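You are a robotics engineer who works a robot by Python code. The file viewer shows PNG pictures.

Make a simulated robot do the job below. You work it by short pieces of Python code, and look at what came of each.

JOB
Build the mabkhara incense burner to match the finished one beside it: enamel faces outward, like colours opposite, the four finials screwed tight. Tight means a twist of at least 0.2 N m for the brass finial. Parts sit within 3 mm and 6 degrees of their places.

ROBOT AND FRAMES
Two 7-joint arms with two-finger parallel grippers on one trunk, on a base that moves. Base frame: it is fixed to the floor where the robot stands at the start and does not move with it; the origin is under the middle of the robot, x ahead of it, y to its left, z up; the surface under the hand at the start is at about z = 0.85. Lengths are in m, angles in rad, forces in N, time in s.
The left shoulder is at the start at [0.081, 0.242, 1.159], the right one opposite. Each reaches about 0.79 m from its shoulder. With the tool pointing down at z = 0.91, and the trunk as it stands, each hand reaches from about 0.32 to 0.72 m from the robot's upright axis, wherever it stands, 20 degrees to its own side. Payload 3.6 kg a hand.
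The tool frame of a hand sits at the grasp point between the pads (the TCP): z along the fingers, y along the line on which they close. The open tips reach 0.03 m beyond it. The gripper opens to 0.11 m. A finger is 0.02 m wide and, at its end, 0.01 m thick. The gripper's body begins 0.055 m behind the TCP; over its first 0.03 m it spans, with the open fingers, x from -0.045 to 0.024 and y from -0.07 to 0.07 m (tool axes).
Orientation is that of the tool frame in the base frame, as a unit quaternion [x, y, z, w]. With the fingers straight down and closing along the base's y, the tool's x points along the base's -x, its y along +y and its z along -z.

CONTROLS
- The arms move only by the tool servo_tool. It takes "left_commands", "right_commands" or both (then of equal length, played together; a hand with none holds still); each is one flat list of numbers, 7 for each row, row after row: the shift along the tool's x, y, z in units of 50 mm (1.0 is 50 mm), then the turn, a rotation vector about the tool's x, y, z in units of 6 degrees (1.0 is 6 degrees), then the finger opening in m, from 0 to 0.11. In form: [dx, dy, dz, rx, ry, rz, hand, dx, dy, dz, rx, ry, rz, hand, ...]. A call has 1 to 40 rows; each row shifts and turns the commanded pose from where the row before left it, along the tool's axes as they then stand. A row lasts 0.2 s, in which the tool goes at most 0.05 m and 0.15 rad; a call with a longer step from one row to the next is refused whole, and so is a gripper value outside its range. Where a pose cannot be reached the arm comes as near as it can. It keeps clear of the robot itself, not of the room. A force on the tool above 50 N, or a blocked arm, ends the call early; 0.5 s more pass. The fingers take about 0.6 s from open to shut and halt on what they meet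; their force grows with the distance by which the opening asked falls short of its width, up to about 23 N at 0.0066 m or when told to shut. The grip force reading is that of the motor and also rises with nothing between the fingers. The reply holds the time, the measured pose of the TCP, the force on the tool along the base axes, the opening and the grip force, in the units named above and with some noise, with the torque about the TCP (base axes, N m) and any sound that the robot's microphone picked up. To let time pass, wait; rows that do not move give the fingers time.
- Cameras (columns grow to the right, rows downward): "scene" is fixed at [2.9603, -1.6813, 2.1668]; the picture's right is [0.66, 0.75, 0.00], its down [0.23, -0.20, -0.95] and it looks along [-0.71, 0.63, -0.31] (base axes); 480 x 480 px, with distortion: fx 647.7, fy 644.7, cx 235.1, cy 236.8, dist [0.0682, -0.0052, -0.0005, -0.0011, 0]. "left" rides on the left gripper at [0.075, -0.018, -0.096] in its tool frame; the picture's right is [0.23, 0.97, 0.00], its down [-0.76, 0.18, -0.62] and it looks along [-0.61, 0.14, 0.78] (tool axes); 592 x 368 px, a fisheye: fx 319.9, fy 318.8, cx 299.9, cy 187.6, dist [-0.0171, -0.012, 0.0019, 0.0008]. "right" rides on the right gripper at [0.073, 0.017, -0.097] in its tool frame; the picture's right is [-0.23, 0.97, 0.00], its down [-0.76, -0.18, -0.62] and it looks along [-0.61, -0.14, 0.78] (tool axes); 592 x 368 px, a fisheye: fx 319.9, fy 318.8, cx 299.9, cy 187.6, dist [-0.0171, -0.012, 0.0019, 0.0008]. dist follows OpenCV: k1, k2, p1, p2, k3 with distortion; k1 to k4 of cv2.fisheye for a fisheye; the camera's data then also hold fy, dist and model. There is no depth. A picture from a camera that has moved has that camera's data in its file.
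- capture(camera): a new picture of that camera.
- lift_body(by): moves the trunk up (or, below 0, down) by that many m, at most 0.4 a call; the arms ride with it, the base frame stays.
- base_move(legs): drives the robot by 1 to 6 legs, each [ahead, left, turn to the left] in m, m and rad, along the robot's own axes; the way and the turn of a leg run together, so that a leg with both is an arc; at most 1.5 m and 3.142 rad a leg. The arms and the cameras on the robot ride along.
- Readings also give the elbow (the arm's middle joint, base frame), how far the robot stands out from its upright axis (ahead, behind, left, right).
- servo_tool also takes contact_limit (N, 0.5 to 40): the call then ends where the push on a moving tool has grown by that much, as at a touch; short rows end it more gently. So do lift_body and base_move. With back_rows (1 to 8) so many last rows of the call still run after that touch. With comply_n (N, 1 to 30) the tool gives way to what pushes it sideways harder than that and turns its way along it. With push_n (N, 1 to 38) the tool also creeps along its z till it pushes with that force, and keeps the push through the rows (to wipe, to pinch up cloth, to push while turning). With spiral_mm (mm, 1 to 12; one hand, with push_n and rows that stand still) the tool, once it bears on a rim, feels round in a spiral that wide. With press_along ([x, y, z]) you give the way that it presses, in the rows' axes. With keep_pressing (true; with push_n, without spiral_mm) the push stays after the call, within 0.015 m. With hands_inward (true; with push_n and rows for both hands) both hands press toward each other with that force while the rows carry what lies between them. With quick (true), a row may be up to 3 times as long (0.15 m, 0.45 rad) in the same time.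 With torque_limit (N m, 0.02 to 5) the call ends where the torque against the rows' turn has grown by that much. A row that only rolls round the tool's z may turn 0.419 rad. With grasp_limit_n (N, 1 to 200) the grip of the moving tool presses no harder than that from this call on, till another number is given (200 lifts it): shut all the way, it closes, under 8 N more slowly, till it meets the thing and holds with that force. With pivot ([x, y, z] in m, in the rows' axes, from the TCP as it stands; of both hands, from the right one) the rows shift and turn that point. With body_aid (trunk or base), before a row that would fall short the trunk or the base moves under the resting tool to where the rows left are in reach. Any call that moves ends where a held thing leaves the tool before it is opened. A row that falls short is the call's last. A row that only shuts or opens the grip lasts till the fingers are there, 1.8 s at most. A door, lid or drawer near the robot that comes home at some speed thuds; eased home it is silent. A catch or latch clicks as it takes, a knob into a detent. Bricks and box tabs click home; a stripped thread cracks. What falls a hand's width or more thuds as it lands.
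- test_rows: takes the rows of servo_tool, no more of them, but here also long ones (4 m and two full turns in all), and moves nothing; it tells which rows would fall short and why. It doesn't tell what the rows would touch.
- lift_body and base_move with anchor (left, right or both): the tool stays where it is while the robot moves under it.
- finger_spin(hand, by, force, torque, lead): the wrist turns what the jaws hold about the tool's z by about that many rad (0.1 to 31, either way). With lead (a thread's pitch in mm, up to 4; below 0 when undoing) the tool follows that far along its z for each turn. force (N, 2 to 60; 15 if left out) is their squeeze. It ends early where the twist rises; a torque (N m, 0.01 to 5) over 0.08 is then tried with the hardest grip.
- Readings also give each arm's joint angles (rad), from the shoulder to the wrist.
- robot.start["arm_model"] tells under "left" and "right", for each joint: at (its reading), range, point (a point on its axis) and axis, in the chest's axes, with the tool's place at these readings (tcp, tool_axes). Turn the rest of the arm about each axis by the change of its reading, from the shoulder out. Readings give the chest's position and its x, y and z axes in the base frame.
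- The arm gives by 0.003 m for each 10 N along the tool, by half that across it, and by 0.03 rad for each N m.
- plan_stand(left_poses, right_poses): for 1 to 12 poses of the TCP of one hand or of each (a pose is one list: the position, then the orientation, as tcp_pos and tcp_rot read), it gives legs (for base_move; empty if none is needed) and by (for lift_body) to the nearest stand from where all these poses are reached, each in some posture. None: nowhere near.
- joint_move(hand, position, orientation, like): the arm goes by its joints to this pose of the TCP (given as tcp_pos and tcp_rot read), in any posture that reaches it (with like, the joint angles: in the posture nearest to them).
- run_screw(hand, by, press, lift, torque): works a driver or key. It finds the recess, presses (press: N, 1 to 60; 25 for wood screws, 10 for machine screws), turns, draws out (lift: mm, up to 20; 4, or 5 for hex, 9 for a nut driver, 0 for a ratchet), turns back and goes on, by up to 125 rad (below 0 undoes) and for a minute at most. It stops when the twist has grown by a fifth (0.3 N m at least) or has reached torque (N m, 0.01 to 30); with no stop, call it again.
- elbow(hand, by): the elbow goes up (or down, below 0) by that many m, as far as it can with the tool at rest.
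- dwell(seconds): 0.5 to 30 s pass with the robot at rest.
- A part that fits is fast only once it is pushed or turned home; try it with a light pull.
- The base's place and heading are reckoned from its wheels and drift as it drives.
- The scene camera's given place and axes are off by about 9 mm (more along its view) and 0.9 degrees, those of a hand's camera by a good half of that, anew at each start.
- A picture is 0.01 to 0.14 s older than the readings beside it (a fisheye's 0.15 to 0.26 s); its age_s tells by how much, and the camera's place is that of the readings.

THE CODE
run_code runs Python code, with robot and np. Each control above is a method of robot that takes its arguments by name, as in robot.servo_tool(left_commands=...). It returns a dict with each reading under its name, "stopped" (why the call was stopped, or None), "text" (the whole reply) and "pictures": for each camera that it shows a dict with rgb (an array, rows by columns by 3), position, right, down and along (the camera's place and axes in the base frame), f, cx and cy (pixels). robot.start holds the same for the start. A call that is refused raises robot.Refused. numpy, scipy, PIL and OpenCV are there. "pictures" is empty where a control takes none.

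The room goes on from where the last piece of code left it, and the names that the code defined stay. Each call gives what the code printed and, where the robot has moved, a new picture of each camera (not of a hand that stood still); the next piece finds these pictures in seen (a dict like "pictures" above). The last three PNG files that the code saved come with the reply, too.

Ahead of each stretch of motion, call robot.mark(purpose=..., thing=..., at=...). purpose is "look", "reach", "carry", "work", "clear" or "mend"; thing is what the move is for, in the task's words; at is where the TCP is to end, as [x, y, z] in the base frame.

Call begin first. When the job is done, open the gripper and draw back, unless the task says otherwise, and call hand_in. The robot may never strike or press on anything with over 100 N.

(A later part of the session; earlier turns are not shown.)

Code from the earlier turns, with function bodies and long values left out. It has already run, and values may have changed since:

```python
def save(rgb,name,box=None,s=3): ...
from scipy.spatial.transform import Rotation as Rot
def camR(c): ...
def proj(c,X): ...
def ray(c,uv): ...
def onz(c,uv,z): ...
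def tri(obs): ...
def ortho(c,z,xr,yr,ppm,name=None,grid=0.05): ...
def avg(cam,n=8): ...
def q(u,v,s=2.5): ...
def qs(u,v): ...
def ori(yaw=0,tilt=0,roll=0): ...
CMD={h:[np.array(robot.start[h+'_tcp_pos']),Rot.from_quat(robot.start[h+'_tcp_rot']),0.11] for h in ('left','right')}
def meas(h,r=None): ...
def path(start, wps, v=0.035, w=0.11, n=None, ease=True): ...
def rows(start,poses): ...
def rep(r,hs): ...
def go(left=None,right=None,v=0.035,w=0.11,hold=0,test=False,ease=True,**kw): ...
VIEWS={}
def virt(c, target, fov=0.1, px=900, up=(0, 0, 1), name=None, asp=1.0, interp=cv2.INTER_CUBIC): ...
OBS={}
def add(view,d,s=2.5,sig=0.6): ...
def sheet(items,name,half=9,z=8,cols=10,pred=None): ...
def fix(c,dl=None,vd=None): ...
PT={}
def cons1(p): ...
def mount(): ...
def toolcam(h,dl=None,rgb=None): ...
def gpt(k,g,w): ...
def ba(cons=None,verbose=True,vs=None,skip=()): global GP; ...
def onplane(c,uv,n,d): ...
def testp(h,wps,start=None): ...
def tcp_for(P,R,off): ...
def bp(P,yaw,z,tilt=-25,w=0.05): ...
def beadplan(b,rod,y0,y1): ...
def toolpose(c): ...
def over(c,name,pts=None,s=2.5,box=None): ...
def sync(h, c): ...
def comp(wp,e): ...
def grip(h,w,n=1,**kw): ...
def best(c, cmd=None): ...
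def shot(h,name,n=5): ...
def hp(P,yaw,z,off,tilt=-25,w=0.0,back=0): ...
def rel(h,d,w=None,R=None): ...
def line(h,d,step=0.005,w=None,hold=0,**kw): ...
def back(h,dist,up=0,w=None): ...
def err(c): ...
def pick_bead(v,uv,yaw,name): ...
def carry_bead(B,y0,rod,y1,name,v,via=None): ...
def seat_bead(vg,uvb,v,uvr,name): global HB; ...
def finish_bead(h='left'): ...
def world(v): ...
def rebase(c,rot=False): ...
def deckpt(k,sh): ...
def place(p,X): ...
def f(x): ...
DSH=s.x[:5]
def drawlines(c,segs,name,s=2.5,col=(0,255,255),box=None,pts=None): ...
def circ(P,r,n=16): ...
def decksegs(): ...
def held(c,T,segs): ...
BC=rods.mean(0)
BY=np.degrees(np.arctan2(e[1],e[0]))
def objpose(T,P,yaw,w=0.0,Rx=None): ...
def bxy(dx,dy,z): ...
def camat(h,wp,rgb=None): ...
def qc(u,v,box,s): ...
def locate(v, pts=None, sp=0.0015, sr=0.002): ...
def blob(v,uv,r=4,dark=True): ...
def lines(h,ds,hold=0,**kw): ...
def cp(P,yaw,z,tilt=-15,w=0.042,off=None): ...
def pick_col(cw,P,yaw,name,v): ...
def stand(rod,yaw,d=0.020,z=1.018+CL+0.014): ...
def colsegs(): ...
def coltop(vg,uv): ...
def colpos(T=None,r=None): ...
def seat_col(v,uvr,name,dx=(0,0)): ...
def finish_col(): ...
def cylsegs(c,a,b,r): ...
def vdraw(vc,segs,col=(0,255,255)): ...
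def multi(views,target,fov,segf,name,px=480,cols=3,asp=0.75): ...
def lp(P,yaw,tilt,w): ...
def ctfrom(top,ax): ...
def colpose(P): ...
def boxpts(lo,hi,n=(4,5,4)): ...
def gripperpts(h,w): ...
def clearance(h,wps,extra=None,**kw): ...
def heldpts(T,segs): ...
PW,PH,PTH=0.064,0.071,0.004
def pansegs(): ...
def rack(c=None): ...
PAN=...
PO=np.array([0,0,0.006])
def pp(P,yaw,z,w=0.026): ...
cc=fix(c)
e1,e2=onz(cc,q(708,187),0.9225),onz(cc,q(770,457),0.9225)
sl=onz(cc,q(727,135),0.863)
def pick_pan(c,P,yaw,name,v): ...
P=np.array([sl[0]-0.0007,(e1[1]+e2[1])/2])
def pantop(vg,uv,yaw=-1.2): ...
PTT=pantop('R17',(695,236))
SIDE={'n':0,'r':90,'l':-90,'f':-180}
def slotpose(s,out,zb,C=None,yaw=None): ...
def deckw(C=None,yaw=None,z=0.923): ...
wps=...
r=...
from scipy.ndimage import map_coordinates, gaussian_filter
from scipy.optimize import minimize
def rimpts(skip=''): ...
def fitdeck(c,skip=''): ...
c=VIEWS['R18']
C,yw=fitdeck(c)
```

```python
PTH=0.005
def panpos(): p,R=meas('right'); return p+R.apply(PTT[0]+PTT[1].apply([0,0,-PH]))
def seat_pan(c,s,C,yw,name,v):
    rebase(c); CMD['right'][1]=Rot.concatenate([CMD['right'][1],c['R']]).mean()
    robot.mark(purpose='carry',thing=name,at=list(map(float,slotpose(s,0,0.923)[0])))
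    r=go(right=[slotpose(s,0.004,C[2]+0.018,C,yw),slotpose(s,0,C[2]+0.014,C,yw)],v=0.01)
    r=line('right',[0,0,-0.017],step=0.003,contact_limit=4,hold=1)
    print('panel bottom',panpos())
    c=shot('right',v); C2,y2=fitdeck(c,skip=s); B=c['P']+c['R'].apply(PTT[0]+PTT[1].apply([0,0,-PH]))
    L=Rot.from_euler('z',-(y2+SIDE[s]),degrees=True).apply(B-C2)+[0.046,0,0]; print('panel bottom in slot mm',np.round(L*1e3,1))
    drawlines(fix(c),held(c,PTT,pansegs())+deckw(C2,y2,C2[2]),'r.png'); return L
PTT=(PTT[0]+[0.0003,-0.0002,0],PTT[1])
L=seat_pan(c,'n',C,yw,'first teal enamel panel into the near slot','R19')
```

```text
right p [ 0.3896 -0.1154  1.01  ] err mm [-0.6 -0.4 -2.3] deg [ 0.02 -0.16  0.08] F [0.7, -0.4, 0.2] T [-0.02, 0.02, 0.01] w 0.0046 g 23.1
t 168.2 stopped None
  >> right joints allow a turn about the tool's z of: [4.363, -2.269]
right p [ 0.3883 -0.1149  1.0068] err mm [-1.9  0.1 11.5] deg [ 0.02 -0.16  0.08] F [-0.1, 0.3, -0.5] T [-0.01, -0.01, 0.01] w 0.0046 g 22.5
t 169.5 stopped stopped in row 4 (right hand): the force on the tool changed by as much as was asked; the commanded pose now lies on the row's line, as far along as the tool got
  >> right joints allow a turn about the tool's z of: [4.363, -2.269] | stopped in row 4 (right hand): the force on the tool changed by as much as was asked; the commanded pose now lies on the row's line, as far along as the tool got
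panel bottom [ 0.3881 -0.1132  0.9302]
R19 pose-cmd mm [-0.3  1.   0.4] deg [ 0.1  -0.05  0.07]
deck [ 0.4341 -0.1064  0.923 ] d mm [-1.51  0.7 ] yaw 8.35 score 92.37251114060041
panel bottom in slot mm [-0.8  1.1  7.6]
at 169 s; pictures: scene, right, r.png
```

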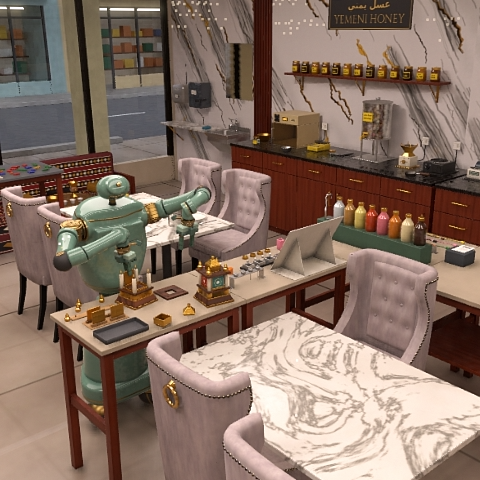

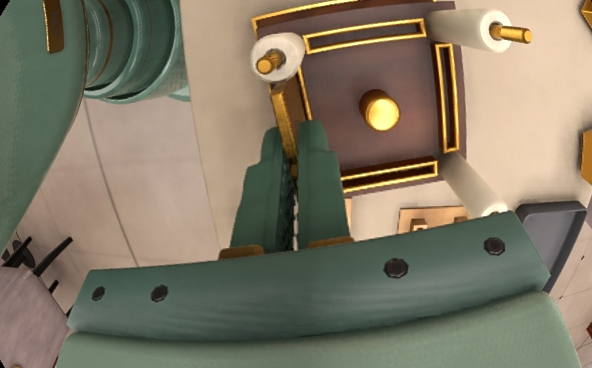

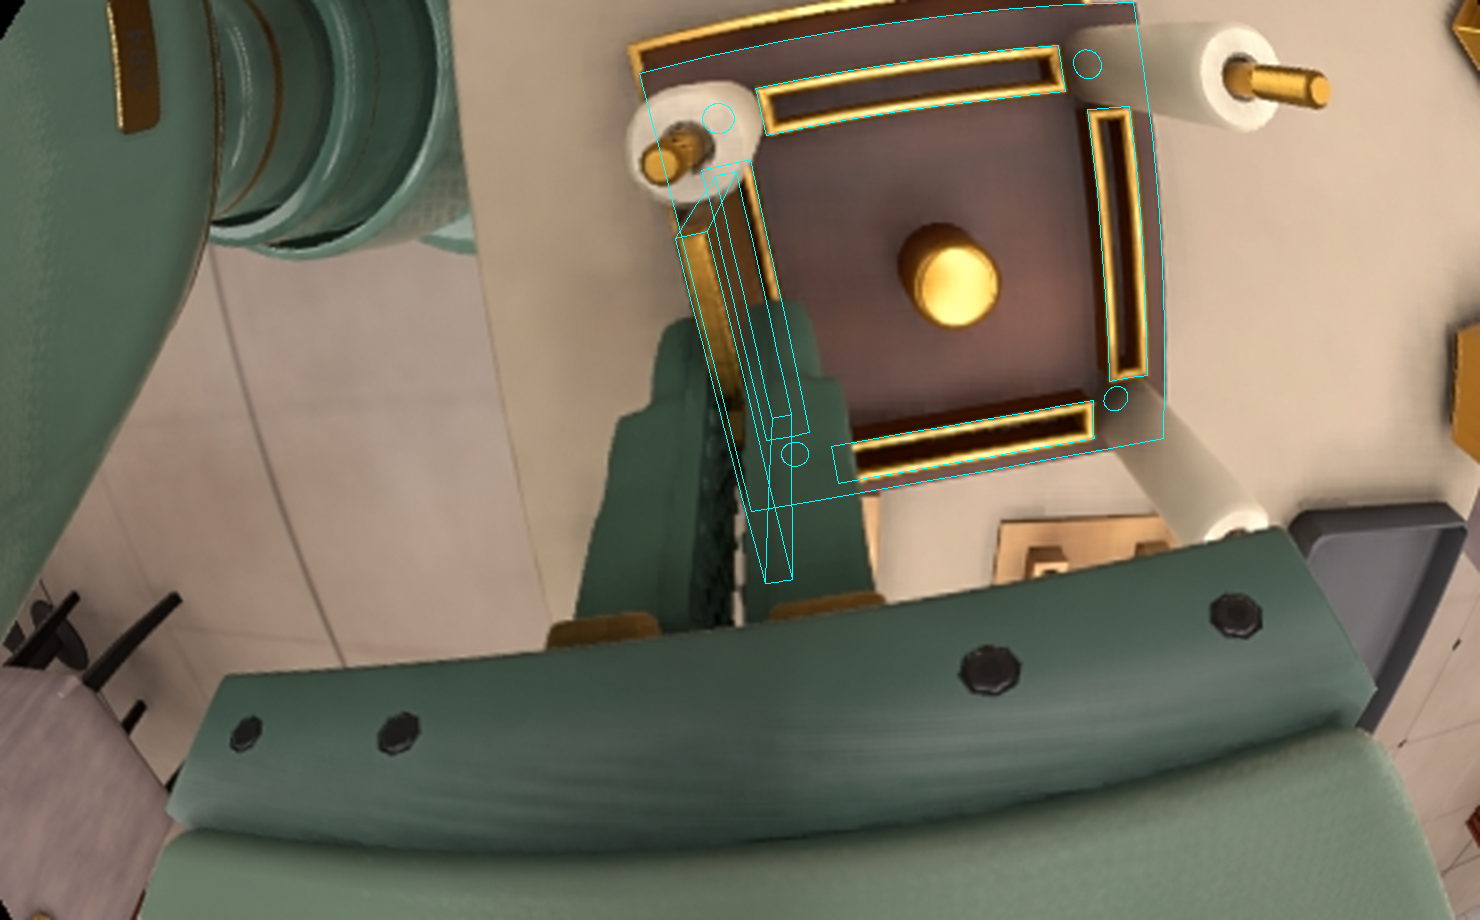

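```python
def nudge_pan(s,L,v):
    d=Rot.from_euler('z',BY+SIDE[s],degrees=True).apply([-L[0],-L[1],0])
    n=int(np.ceil((L[2]+0.004)/0.003))
    r=lines('right',[d+[0,0,0.0005],[0,0,0]]+[[0,0,-(L[2]+0.0045)/n]]*n,contact_limit=4,hold=1)
    return check_pan(s,v)
def check_pan(s,v):
    c=shot('right',v); C2,y2=fitdeck(c,skip=s); B=c['P']+c['R'].apply(PTT[0]+PTT[1].apply([0,0,-PH]))
    L=Rot.from_euler('z',-(y2+SIDE[s]),degrees=True).apply(B-C2)+[0.046,0,0]; print('panel bottom in slot mm',np.round(L*1e3,1))
    drawlines(fix(c),held(c,PTT,pansegs())+deckw(C2,y2,C2[2]),'r.png'); return L
L=nudge_pan('n',L,'R20')
```

```text
right p [ 0.3901 -0.115   1.0054] err mm [ 0.8  0.9 10.2] deg [-0.06 -0.09  0.09] F [0.0, -1.6, 0.1] T [-0.08, 0.01, -0.01] w 0.0046 g 23.0
t 170.9 stopped stopped in row 5 (right hand): the force on the tool changed by as much as was asked; the commanded pose now lies on the row's line, as far along as the tool got
  >> right joints allow a turn about the tool's z of: [4.363, -2.269] | stopped in row 5 (right hand): the force on the tool changed by as much as was asked; the commanded pose now lies on the row's line, as far along as the tool got
R20 pose-cmd mm [-0.3  0.2  0.4] deg [-0.03 -0.06  0.03]
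deck [ 0.4353 -0.1066  0.9227] d mm [-0.36  0.51] yaw 8.25 score 90.87739022581087
panel bottom in slot mm [-0.3  0.   6.5]
at 171 s; pictures: scene, r.png
```

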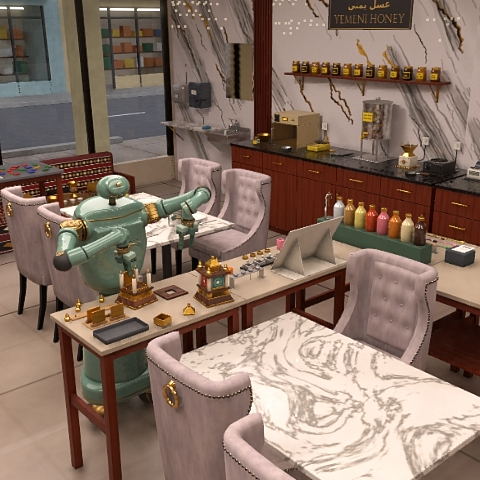

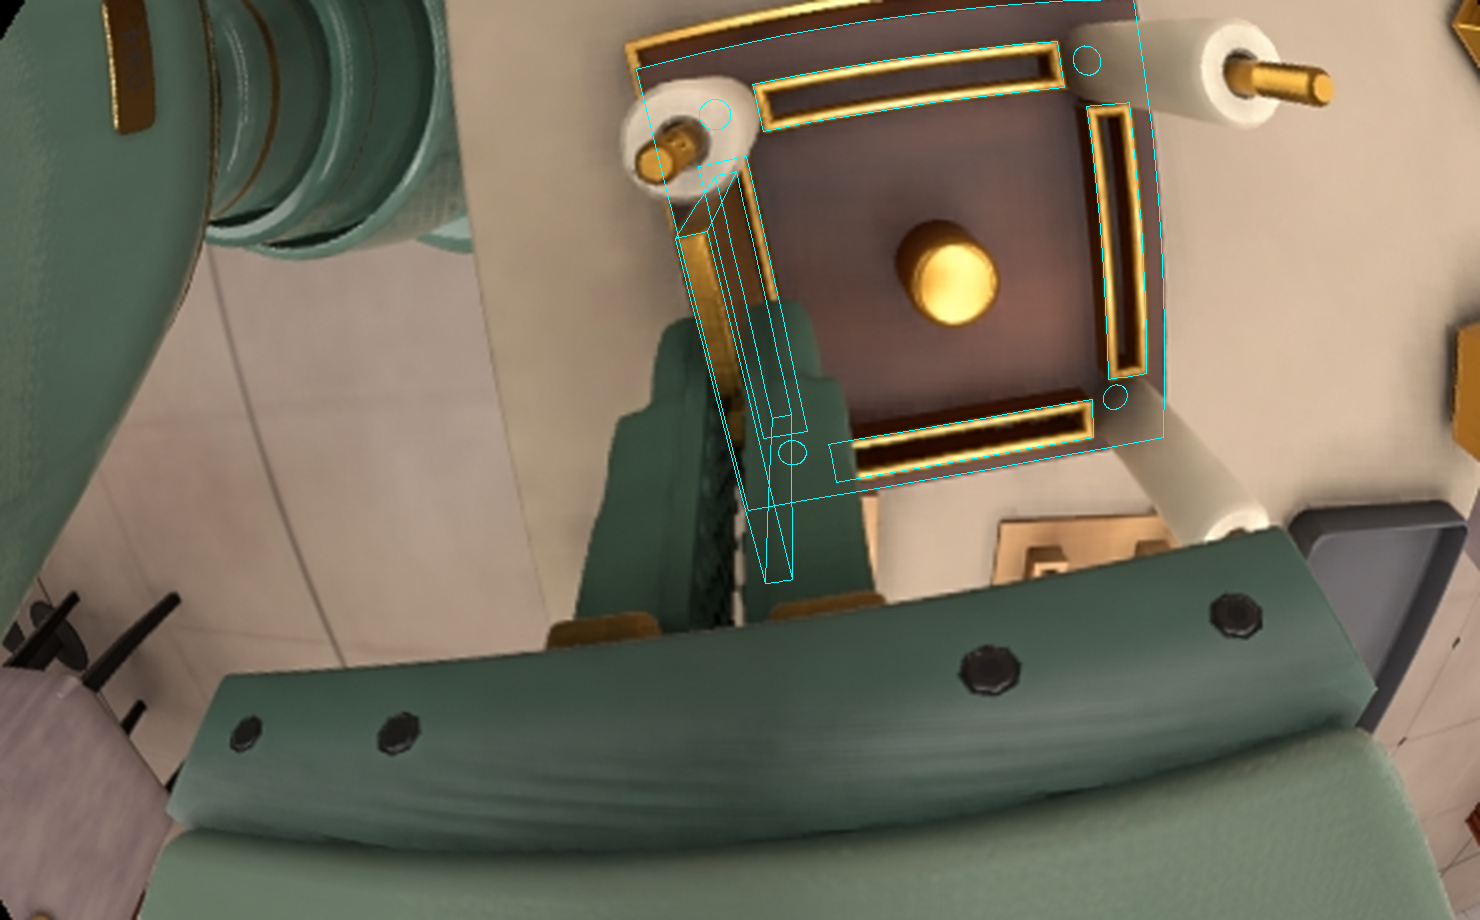

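```python
L=nudge_pan('n',np.array([-0.0002,0.0009,0.0065]),'R21')
```

```text
right p [ 0.3906 -0.1164  0.9985] err mm [ 0.2 -0.5  3.6] deg [0.   0.01 0.01] F [-0.7, -0.4, -1.1] T [-0.02, 0.04, 0.01] w 0.0046 g 23.1
t 172.8 stopped stopped in row 7 (right hand): the force on the tool changed by as much as was asked; the commanded pose now lies on the row's line, as far along as the tool got
  >> right joints allow a turn about the tool's z of: [4.363, -2.269] | stopped in row 7 (right hand): the force on the tool changed by as much as was asked; the commanded pose now lies on the row's line, as far along as the tool got
R21 pose-cmd mm [ 0.4  1.  -0.6] deg [0.05 0.01 0.01]
deck [ 0.4358 -0.1061  0.923 ] d mm [0.2  0.93] yaw 8.32 score 91.14174479723745
panel bottom in slot mm [ 0.  -0.9 -1.7]
at 173 s; pictures: scene, right, r.png
```

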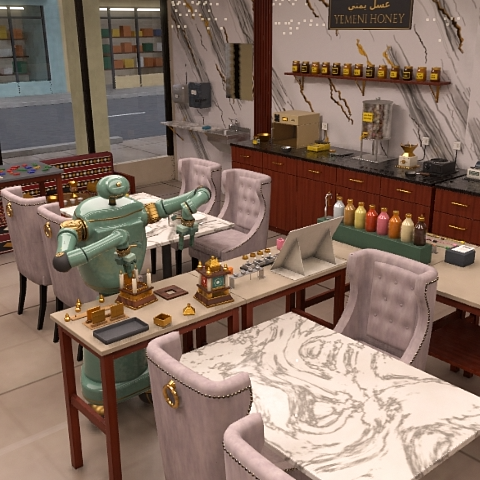

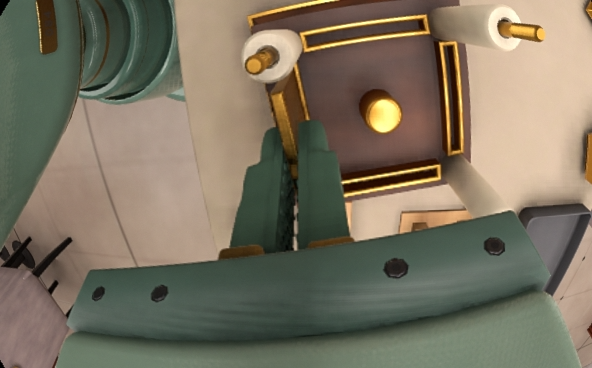

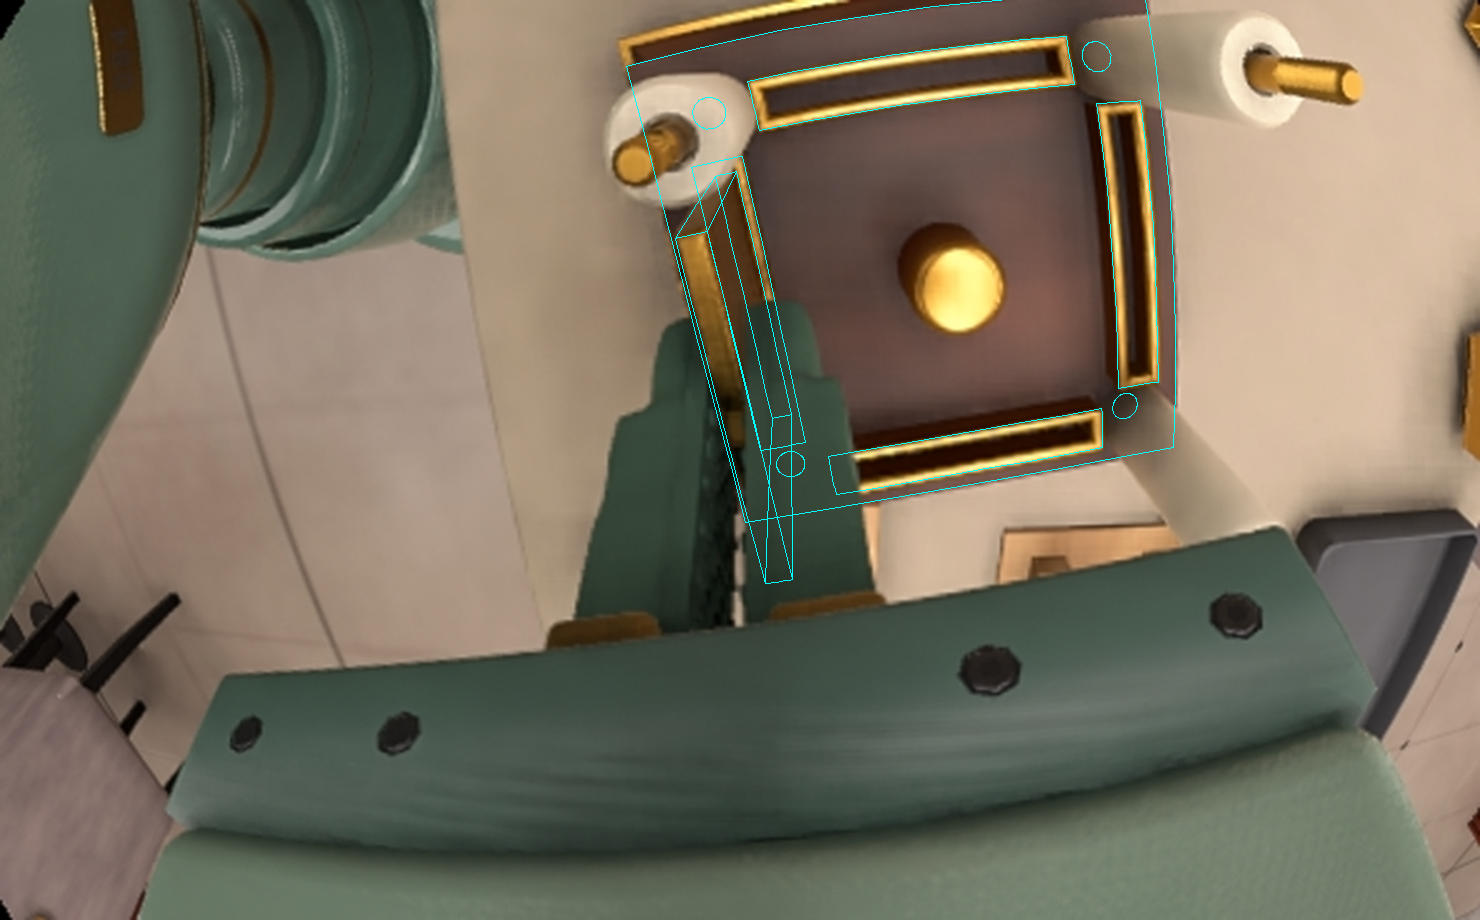

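```python
PH=0.069
def release_to(v,name,wps_after,mark_name,at):
    rebase(VIEWS[v]); CMD['right'][1]=Rot.concatenate([CMD['right'][1],VIEWS[v]['R']]).mean()
    robot.mark(purpose='clear',thing=name,at=list(map(float,CMD['right'][0]+[0,0,0.06])))
    r=grip('right',0.022)
    wps=[rel('right',[0,0,0.062])]+wps_after
    clearance('right',wps)
    r=go(right=wps,test=True)
    if 'short' in r['text']: return False
    robot.mark(purpose='reach',thing=mark_name,at=list(map(float,at)))
    r=go(right=wps,w=0.125,hold=1); return True
del PAN['A']
ok=release_to('R21','first teal enamel panel',[pp([0.42,-0.21],-86,1.06),pp([0.485,-0.35],-91,1.01),pp([0.496,-0.374],-91.2,0.968)],'first red enamel panel',pp([0.496,-0.374],-91.2,0.9225)[0])
if ok:
    c=shot('right','R22'); drawlines(fix(c),rack(),'r.png',pts={k:PT[k] for k in PT if k[:2] in('rt','th','rk','st')})
```

```text
right p [ 0.3903 -0.1163  0.9986] err mm [-0.7 -0.9  0.7] deg [-0.02  0.    0.  ] F [0.3, 0.5, -1.0] T [-0.01, -0.01, -0.02] w 0.0216 g 0.1
t 173.5 stopped None
  >> right joints allow a turn about the tool's z of: [4.363, -2.269]
burner [-40, -14, 8, 11, 13, 19, 40, 58, 85, 113, 139, 150, 152, 151, 'min', -39]
rack [165, 178, 190, 181, 158, 136, 122, 115, 104, 91, 78, 64, 46, 18, 'min', 17]
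model [242, 246, 253, 259, 277, 300, 320, 332, 352, 372, 391, 408, 422, 433, 'min', 241]
12 every row is in reach
right p [ 0.495  -0.3768  0.9717] err mm [-1.  -1.8 -2.2] deg [-0.26  0.24  0.33] F [-0.3, -0.4, 0.6] T [-0.02, -0.03, 0.01] w 0.0263 g 0.0
t 176.3 stopped None
  >> right joints allow a turn about the tool's z of: [5.061, -1.396]
R22 pose-cmd mm [-0.6 -1.2 -2. ] deg [-0.22  0.19  0.18]
at 176 s; pictures: scene, right, r.png
```

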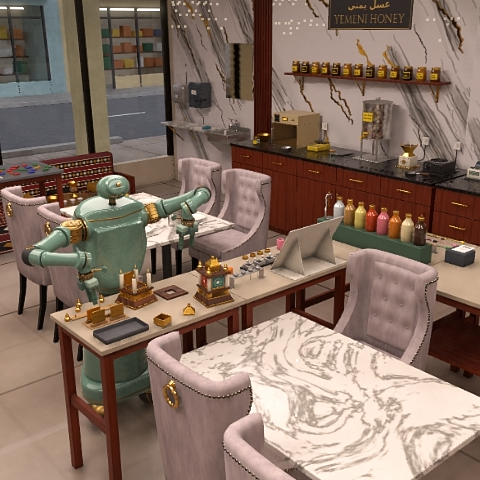

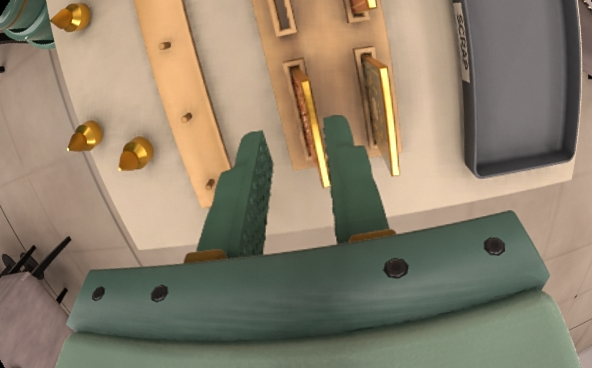

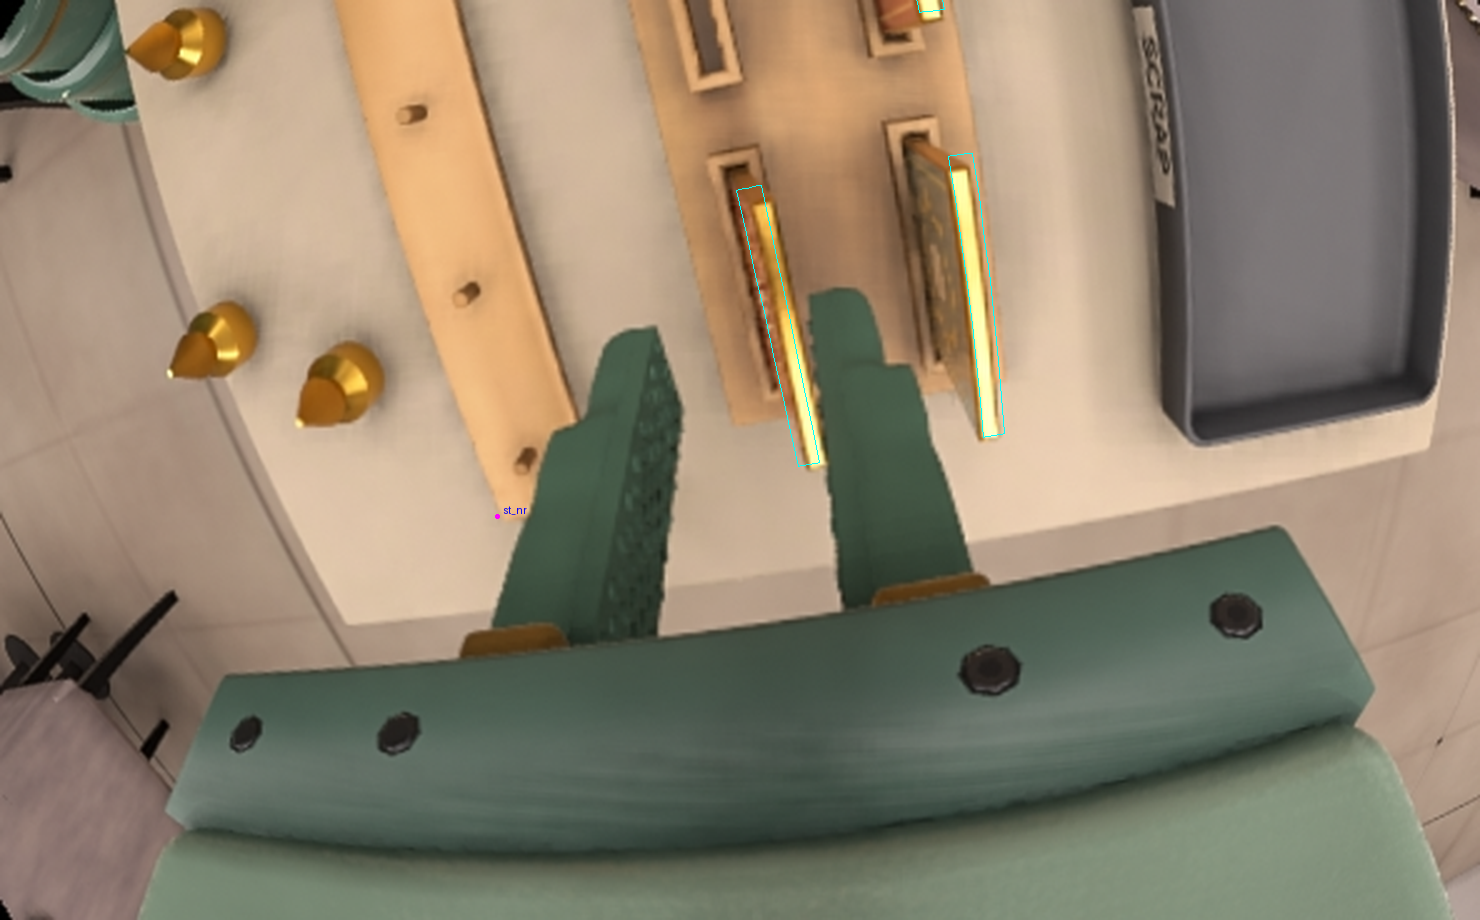

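```python
c=VIEWS['R22']; cc=fix(c)
for nm,a,b in (('B',(763,204),(816,468)),('D',(959,168),(990,438))):
    e1,e2=onz(cc,q(*a),0.9225),onz(cc,q(*b),0.9225); print(nm,e1,e2,np.linalg.norm(e1-e2))
print('slots',onz(cc,q(734,151),0.863),onz(cc,q(909,120),0.863),onz(cc,q(718,86),0.863),onz(cc,q(898,53),0.863))
c2=avg('right',3); print(np.abs(c2['rgb'].astype(int)-c['rgb']).mean())
print(tri([(cc,q(763,204)),(world('R1'),q(789,281)),(world('L6'),q(1311,220)),(world('L19'),q(47,195))]))
print(tri([(cc,q(816,468)),(world('R1'),q(652,327)),(world('L6'),q(1399,301))]))
print(tri([(cc,q(959,168)),(world('R1'),q(825,350)),(world('L6'),q(1332,126))]))
print(tri([(cc,q(990,438)),(world('R1'),q(694,395)),(world('L6'),q(1417,212))]))
print(tri([(fix(VIEWS['R16']),q(708,187)),(world('R1'),q(1000,190)),(world('L6'),q(1106,108))]))
print(tri([(fix(VIEWS['R16']),q(770,457)),(world('R1'),q(855,240)),(world('L6'),q(1247,202))]))
save(c['rgb'],'r.png',(270,30,420,200),6)
```

```text
B [ 0.5041 -0.3474  0.9225] [ 0.5022 -0.4087  0.9225] 0.06133104180426133
D [ 0.5443 -0.3477  0.9225] [ 0.5428 -0.4094  0.9225] 0.061767976324499735
slots [ 0.4959 -0.3406  0.863 ] [ 0.544  -0.3417  0.863 ] [ 0.4961 -0.3219  0.863 ] [ 0.5449 -0.3228  0.863 ]
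5.296601118781825
(array([ 0.5045, -0.3464,  0.9214]), [array([ 0.3, -2.4]), array([-0.7,  0.2]), array([1.4, 0.8]), array([ 0.9, -0.3])])
(array([ 0.5017, -0.4098,  0.9194]), [array([-0.7, -0.8]), array([-0.4,  0.5]), array([-0.1, -0.2])])
(array([ 0.5452, -0.3465,  0.9204]), [array([ 0.3, -3. ]), array([-0.9,  0.7]), array([-0.1,  0.8])])
(array([ 0.5433, -0.4104,  0.9193]), [array([-0.3, -1.1]), array([-0.4,  0.1]), array([ 0.2, -0.1])])
(array([ 0.4974, -0.2493,  0.9217]), [array([1., 2.]), array([ 0.6, -0.9]), array([-0. , -0.6])])
(array([ 0.4957, -0.3127,  0.9217]), [array([1.1, 0.6]), array([ 0.1, -1.7]), array([ 0.9, -0.7])])
at 176 s; pictures: r.png
```

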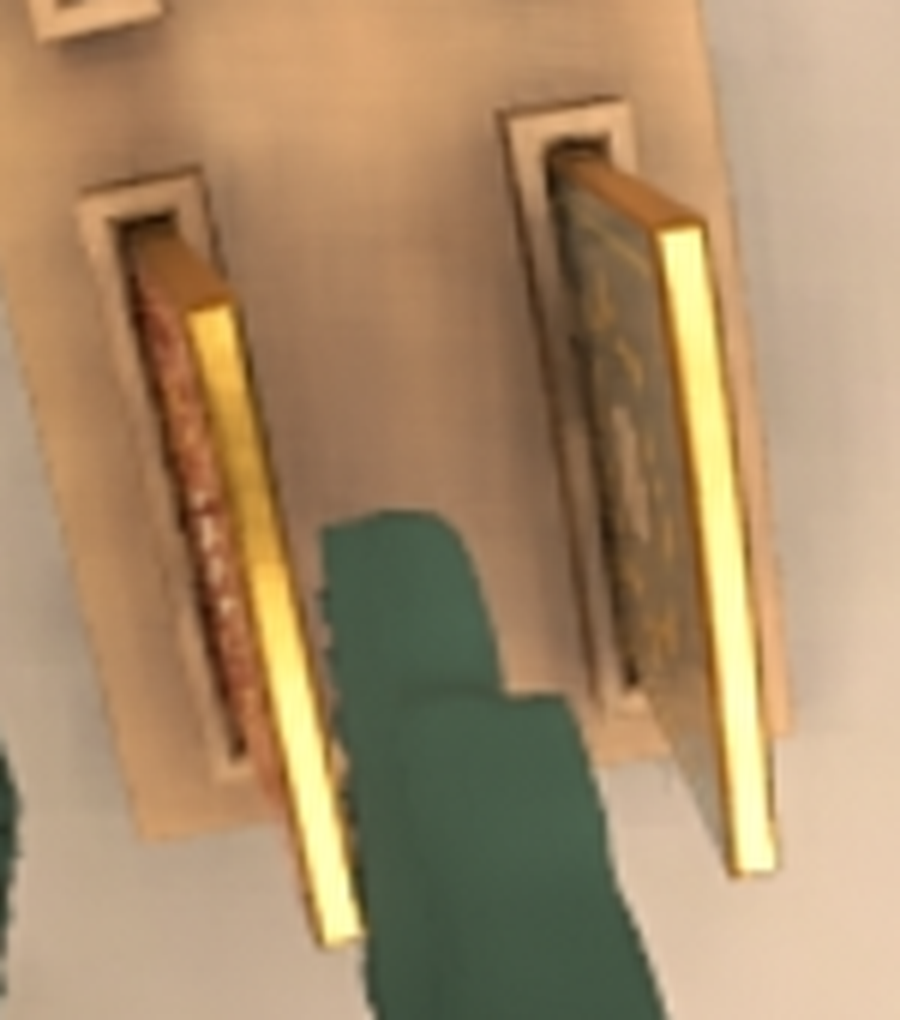

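```python
PZ=0.9215; PW=0.0634
def pick_pan(c,P,yaw,name,v,w=0.024):
    rebase(c); CMD['right'][1]=Rot.concatenate([CMD['right'][1],c['R']]).mean()
    robot.mark(purpose='reach',thing=name,at=list(map(float,pp(P,yaw,PZ)[0])))
    p0=CMD['right'][0]; f=pp(P,yaw,PZ,w)
    r=go(right=[(np.r_[f[0][:2],p0[2]-0.008],f[1],w),f],v=0.018)
    r=grip('right',0.0)
    return shot('right',v)
c=pick_pan(VIEWS['R22'],np.array([0.4957,-0.378]),-91.4,'first red enamel panel','R23',w=0.034)
drawlines(fix(c),held(c,PTT,pansegs()),'l.png',s=7,box=(255*7,30*7,375*7,180*7))
wps=[rel('right',[0,0,0.04]),objpose(PTT,[0.475,-0.34,1.015],20),objpose(PTT,[0.452,-0.24,1.022],80),slotpose('r',0.020,0.943)]
clearance('right',wps,heldpts(PTT,pansegs()))
r=go(right=wps,test=True)
```

```text
right p [ 0.4957 -0.3783  0.927 ] err mm [ 0.   0.7 -0.4] deg [0.14 0.04 0.02] F [-0.4, -0.7, 0.6] T [-0.02, -0.01, 0.0] w 0.0336 g 0.1
t 177.5 stopped None
  >> right joints allow a turn about the tool's z of: [5.061, -1.396]
right p [ 0.4952 -0.3782  0.9284] err mm [-0.5  0.8  1. ] deg [-0.02  0.2   0.04] F [-1.8, -1.5, 1.9] T [-0.02, 0.12, 0.04] w 0.0042 g 22.9
t 178.0 stopped None
  >> right joints allow a turn about the tool's z of: [5.061, -1.396]
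R23 pose-cmd mm [-0.7  1.1  0.9] deg [0.12 0.2  0.  ]
burner [145, 152, 155, 149, 137, 124, 116, 100, 89, 77, 62, 47, 18, -18, 'min', -18]
rack [-18, 0, 2, 16, 24, 26, 27, 29, 29, 30, 32, 33, 49, 85, 'min', -17]
model [437, 437, 426, 414, 401, 394, 390, 375, 364, 350, 335, 315, 280, 240, 'min', 240]
18 every row is in reach
at 178 s; pictures: scene, right, l.png
```

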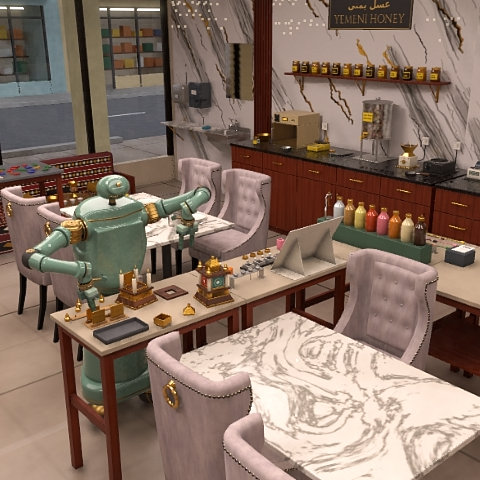

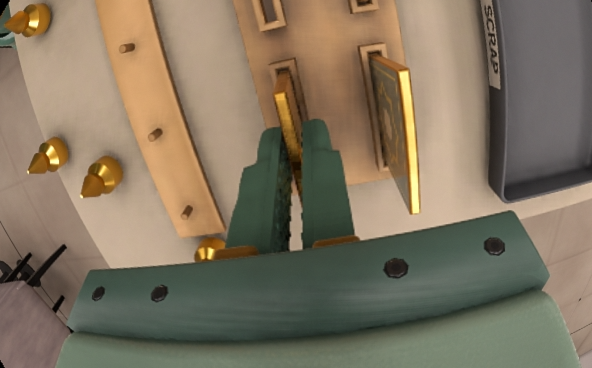

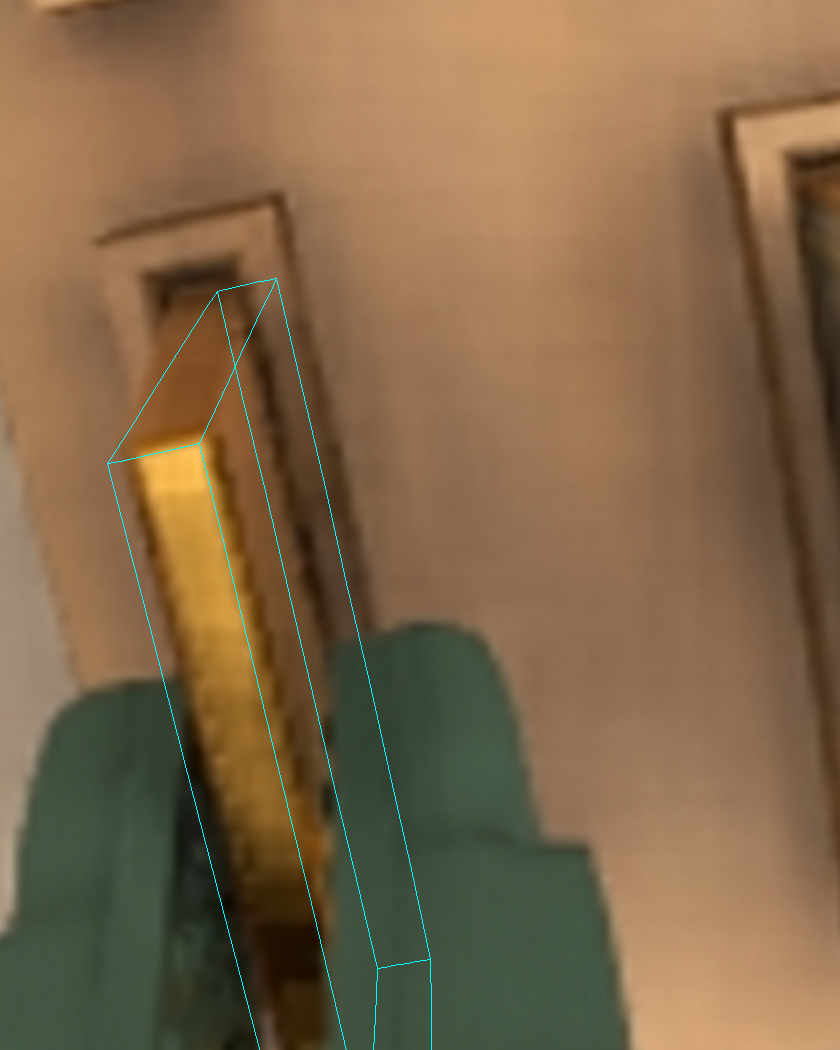

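```python
robot.mark(purpose='carry',thing='first red enamel panel into the right slot',at=list(map(float,slotpose('r',0,0.923)[0])))
r=go(right=wps,v=0.03,w=0.125,hold=3)
c=shot('right','R24'); C,yw=fitdeck(c)
drawlines(fix(c),held(c,PTT,pansegs())+deckw(C,yw,C[2]),'l.png')
drawlines(fix(c),held(c,PTT,pansegs())+deckw(C,yw,C[2]),'r.png',s=7,box=(255*7,30*7,375*7,180*7))
```

```text
right p [ 0.4459 -0.1705  1.0193] err mm [-0.8  1.4  1.7] deg [ 0.21  0.02 -0.5 ] F [-0.2, 0.1, -0.9] T [0.02, 0.01, 0.0] w 0.0042 g 22.8
t 182.2 stopped None
  >> right joints allow a turn about the tool's z of: [6.283, -0.175]
R24 pose-cmd mm [-0.6  2.1  1.5] deg [ 0.17  0.06 -0.49]
deck [ 0.4349 -0.106   0.9227] d mm [-0.71  1.1 ] yaw 8.26 score 75.19267316995955
at 182 s; pictures: scene, right, l.png, r.png
```

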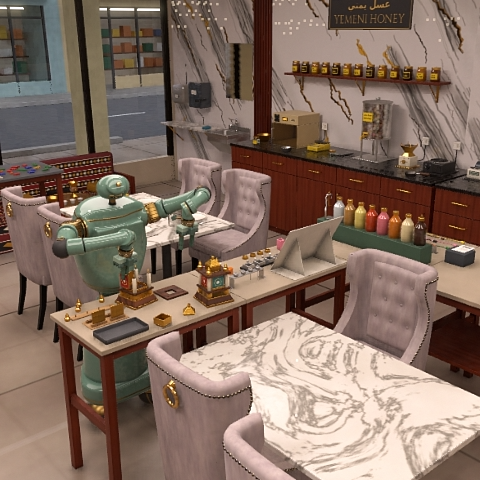

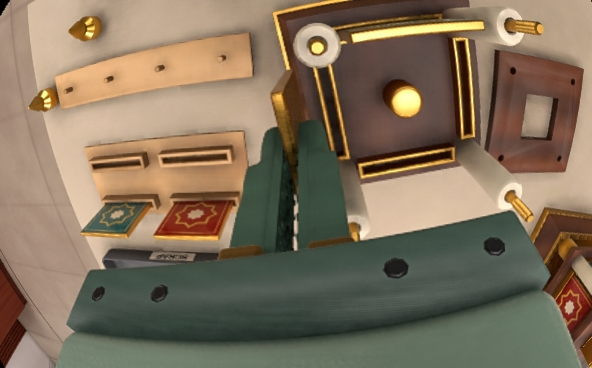

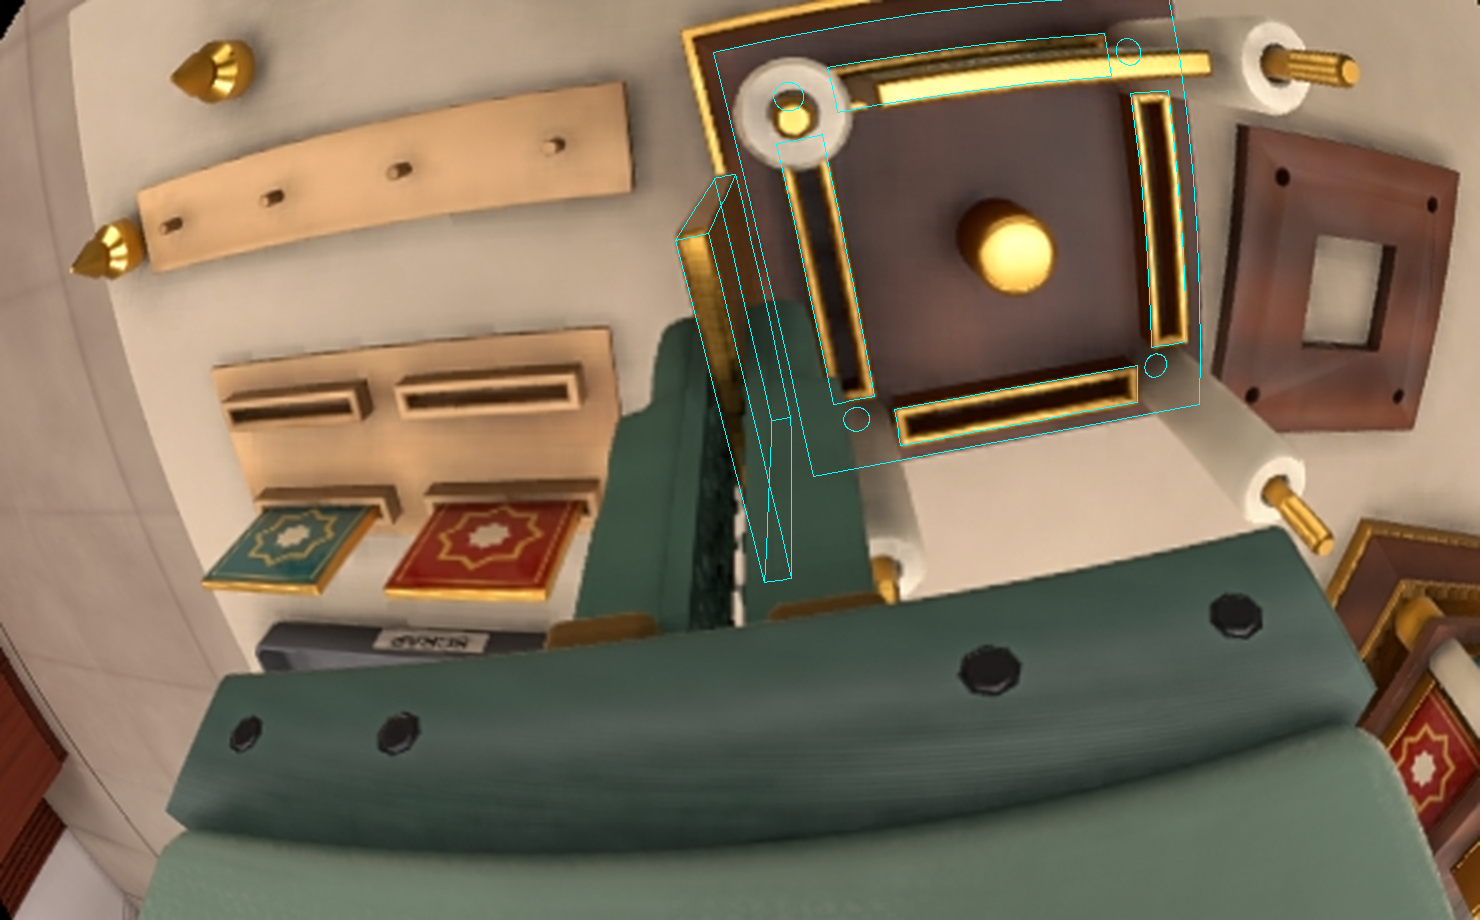

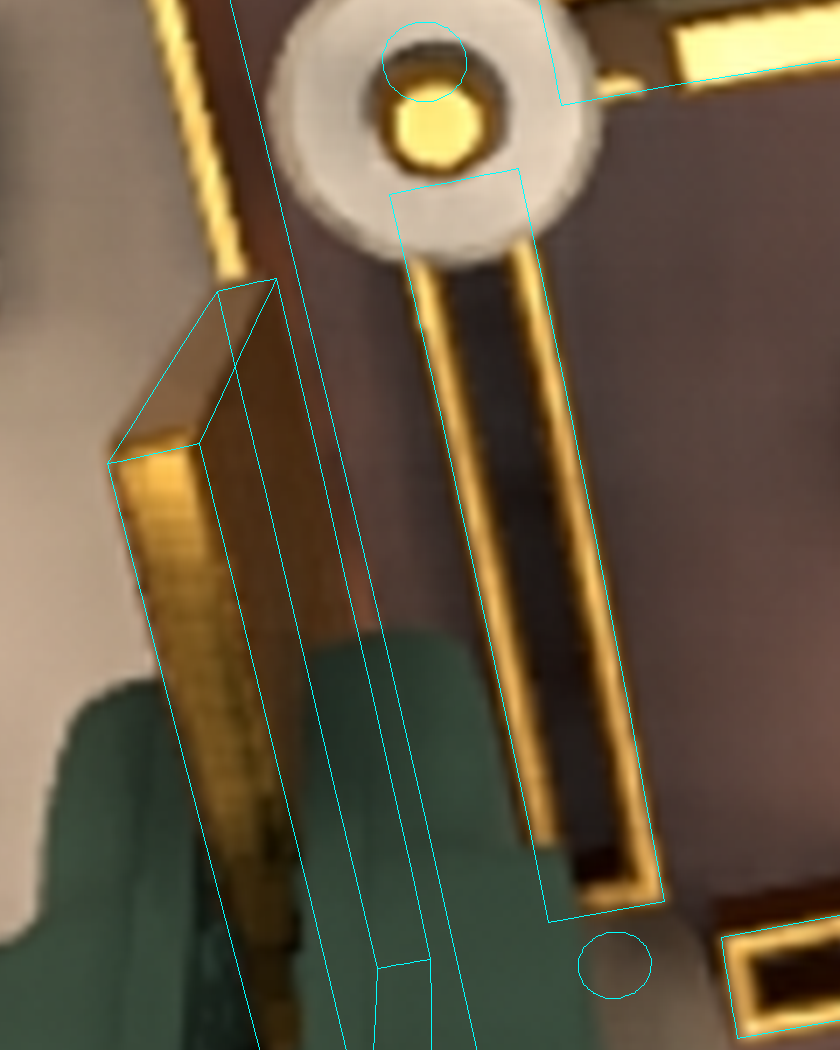

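```python
PTT=(PTT[0]+PTT[1].apply([0,0.0007,0]),PTT[1])
def seat_pan(c,s,C,yw,name,v,skip=''):
    rebase(c,True)
    robot.mark(purpose='carry',thing=name,at=list(map(float,slotpose(s,0,0.923)[0])))
    r=go(right=[slotpose(s,0.004,C[2]+0.019,C,yw),slotpose(s,0,C[2]+0.016,C,yw)],v=0.01)
    r=line('right',[0,0,-0.019],step=0.003,contact_limit=5,hold=2)
    return check_pan(s+skip,v)
def check_pan(s,v):
    c=shot('right',v); C2,y2=fitdeck(c,skip=s); s=s[0]; B=c['P']+c['R'].apply(PTT[0]+PTT[1].apply([0,0,-PH]))
    L=Rot.from_euler('z',-(y2+SIDE[s]),degrees=True).apply(B-C2)+[0.046,0,0]; print('panel bottom in slot mm',np.round(L*1e3,1))
    drawlines(fix(c),held(c,PTT,pansegs())+deckw(C2,y2,C2[2]),'r.png'); return L
C,yw=fitdeck(c,skip='n')
L=seat_pan(c,'r',C,yw,'first red enamel panel into the right slot','R25',skip='n')
```

```text
deck [ 0.435  -0.1059  0.9226] d mm [-0.64  1.14] yaw 8.25 score 88.30082922787298
right p [ 0.4472 -0.1526  1.0135] err mm [ 3.2 -1.7  0.3] deg [-0.16 -0.11  0.4 ] F [0.6, 0.4, -0.5] T [0.01, 0.01, -0.02] w 0.0042 g 22.8
t 183.2 stopped None
  >> right joints allow a turn about the tool's z of: [6.283, -0.175]
right p [ 0.4458 -0.1522  0.9973] err mm [ 1.8 -1.3  3.1] deg [-0.06  0.01  0.28] F [-0.5, -0.4, -0.6] T [0.0, 0.05, 0.01] w 0.0042 g 23.4
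t 185.3 stopped stopped in row 8 (right hand): the force on the tool changed by as much as was asked; the commanded pose now lies on the row's line, as far along as the tool got
  >> right joints allow a turn about the tool's z of: [6.283, -0.175] | stopped in row 8 (right hand): the force on the tool changed by as much as was asked; the commanded pose now lies on the row's line, as far along as the tool got
R25 pose-cmd mm [ 0.1 -0.3  0.2] deg [-0.1   0.1   0.25]
deck [ 0.4364 -0.107   0.9217] d mm [0.74 0.11] yaw 8.62 score 91.69909117222656
panel bottom in slot mm [-0.7 -0.   1.2]
at 185 s; pictures: scene, right, r.png
```

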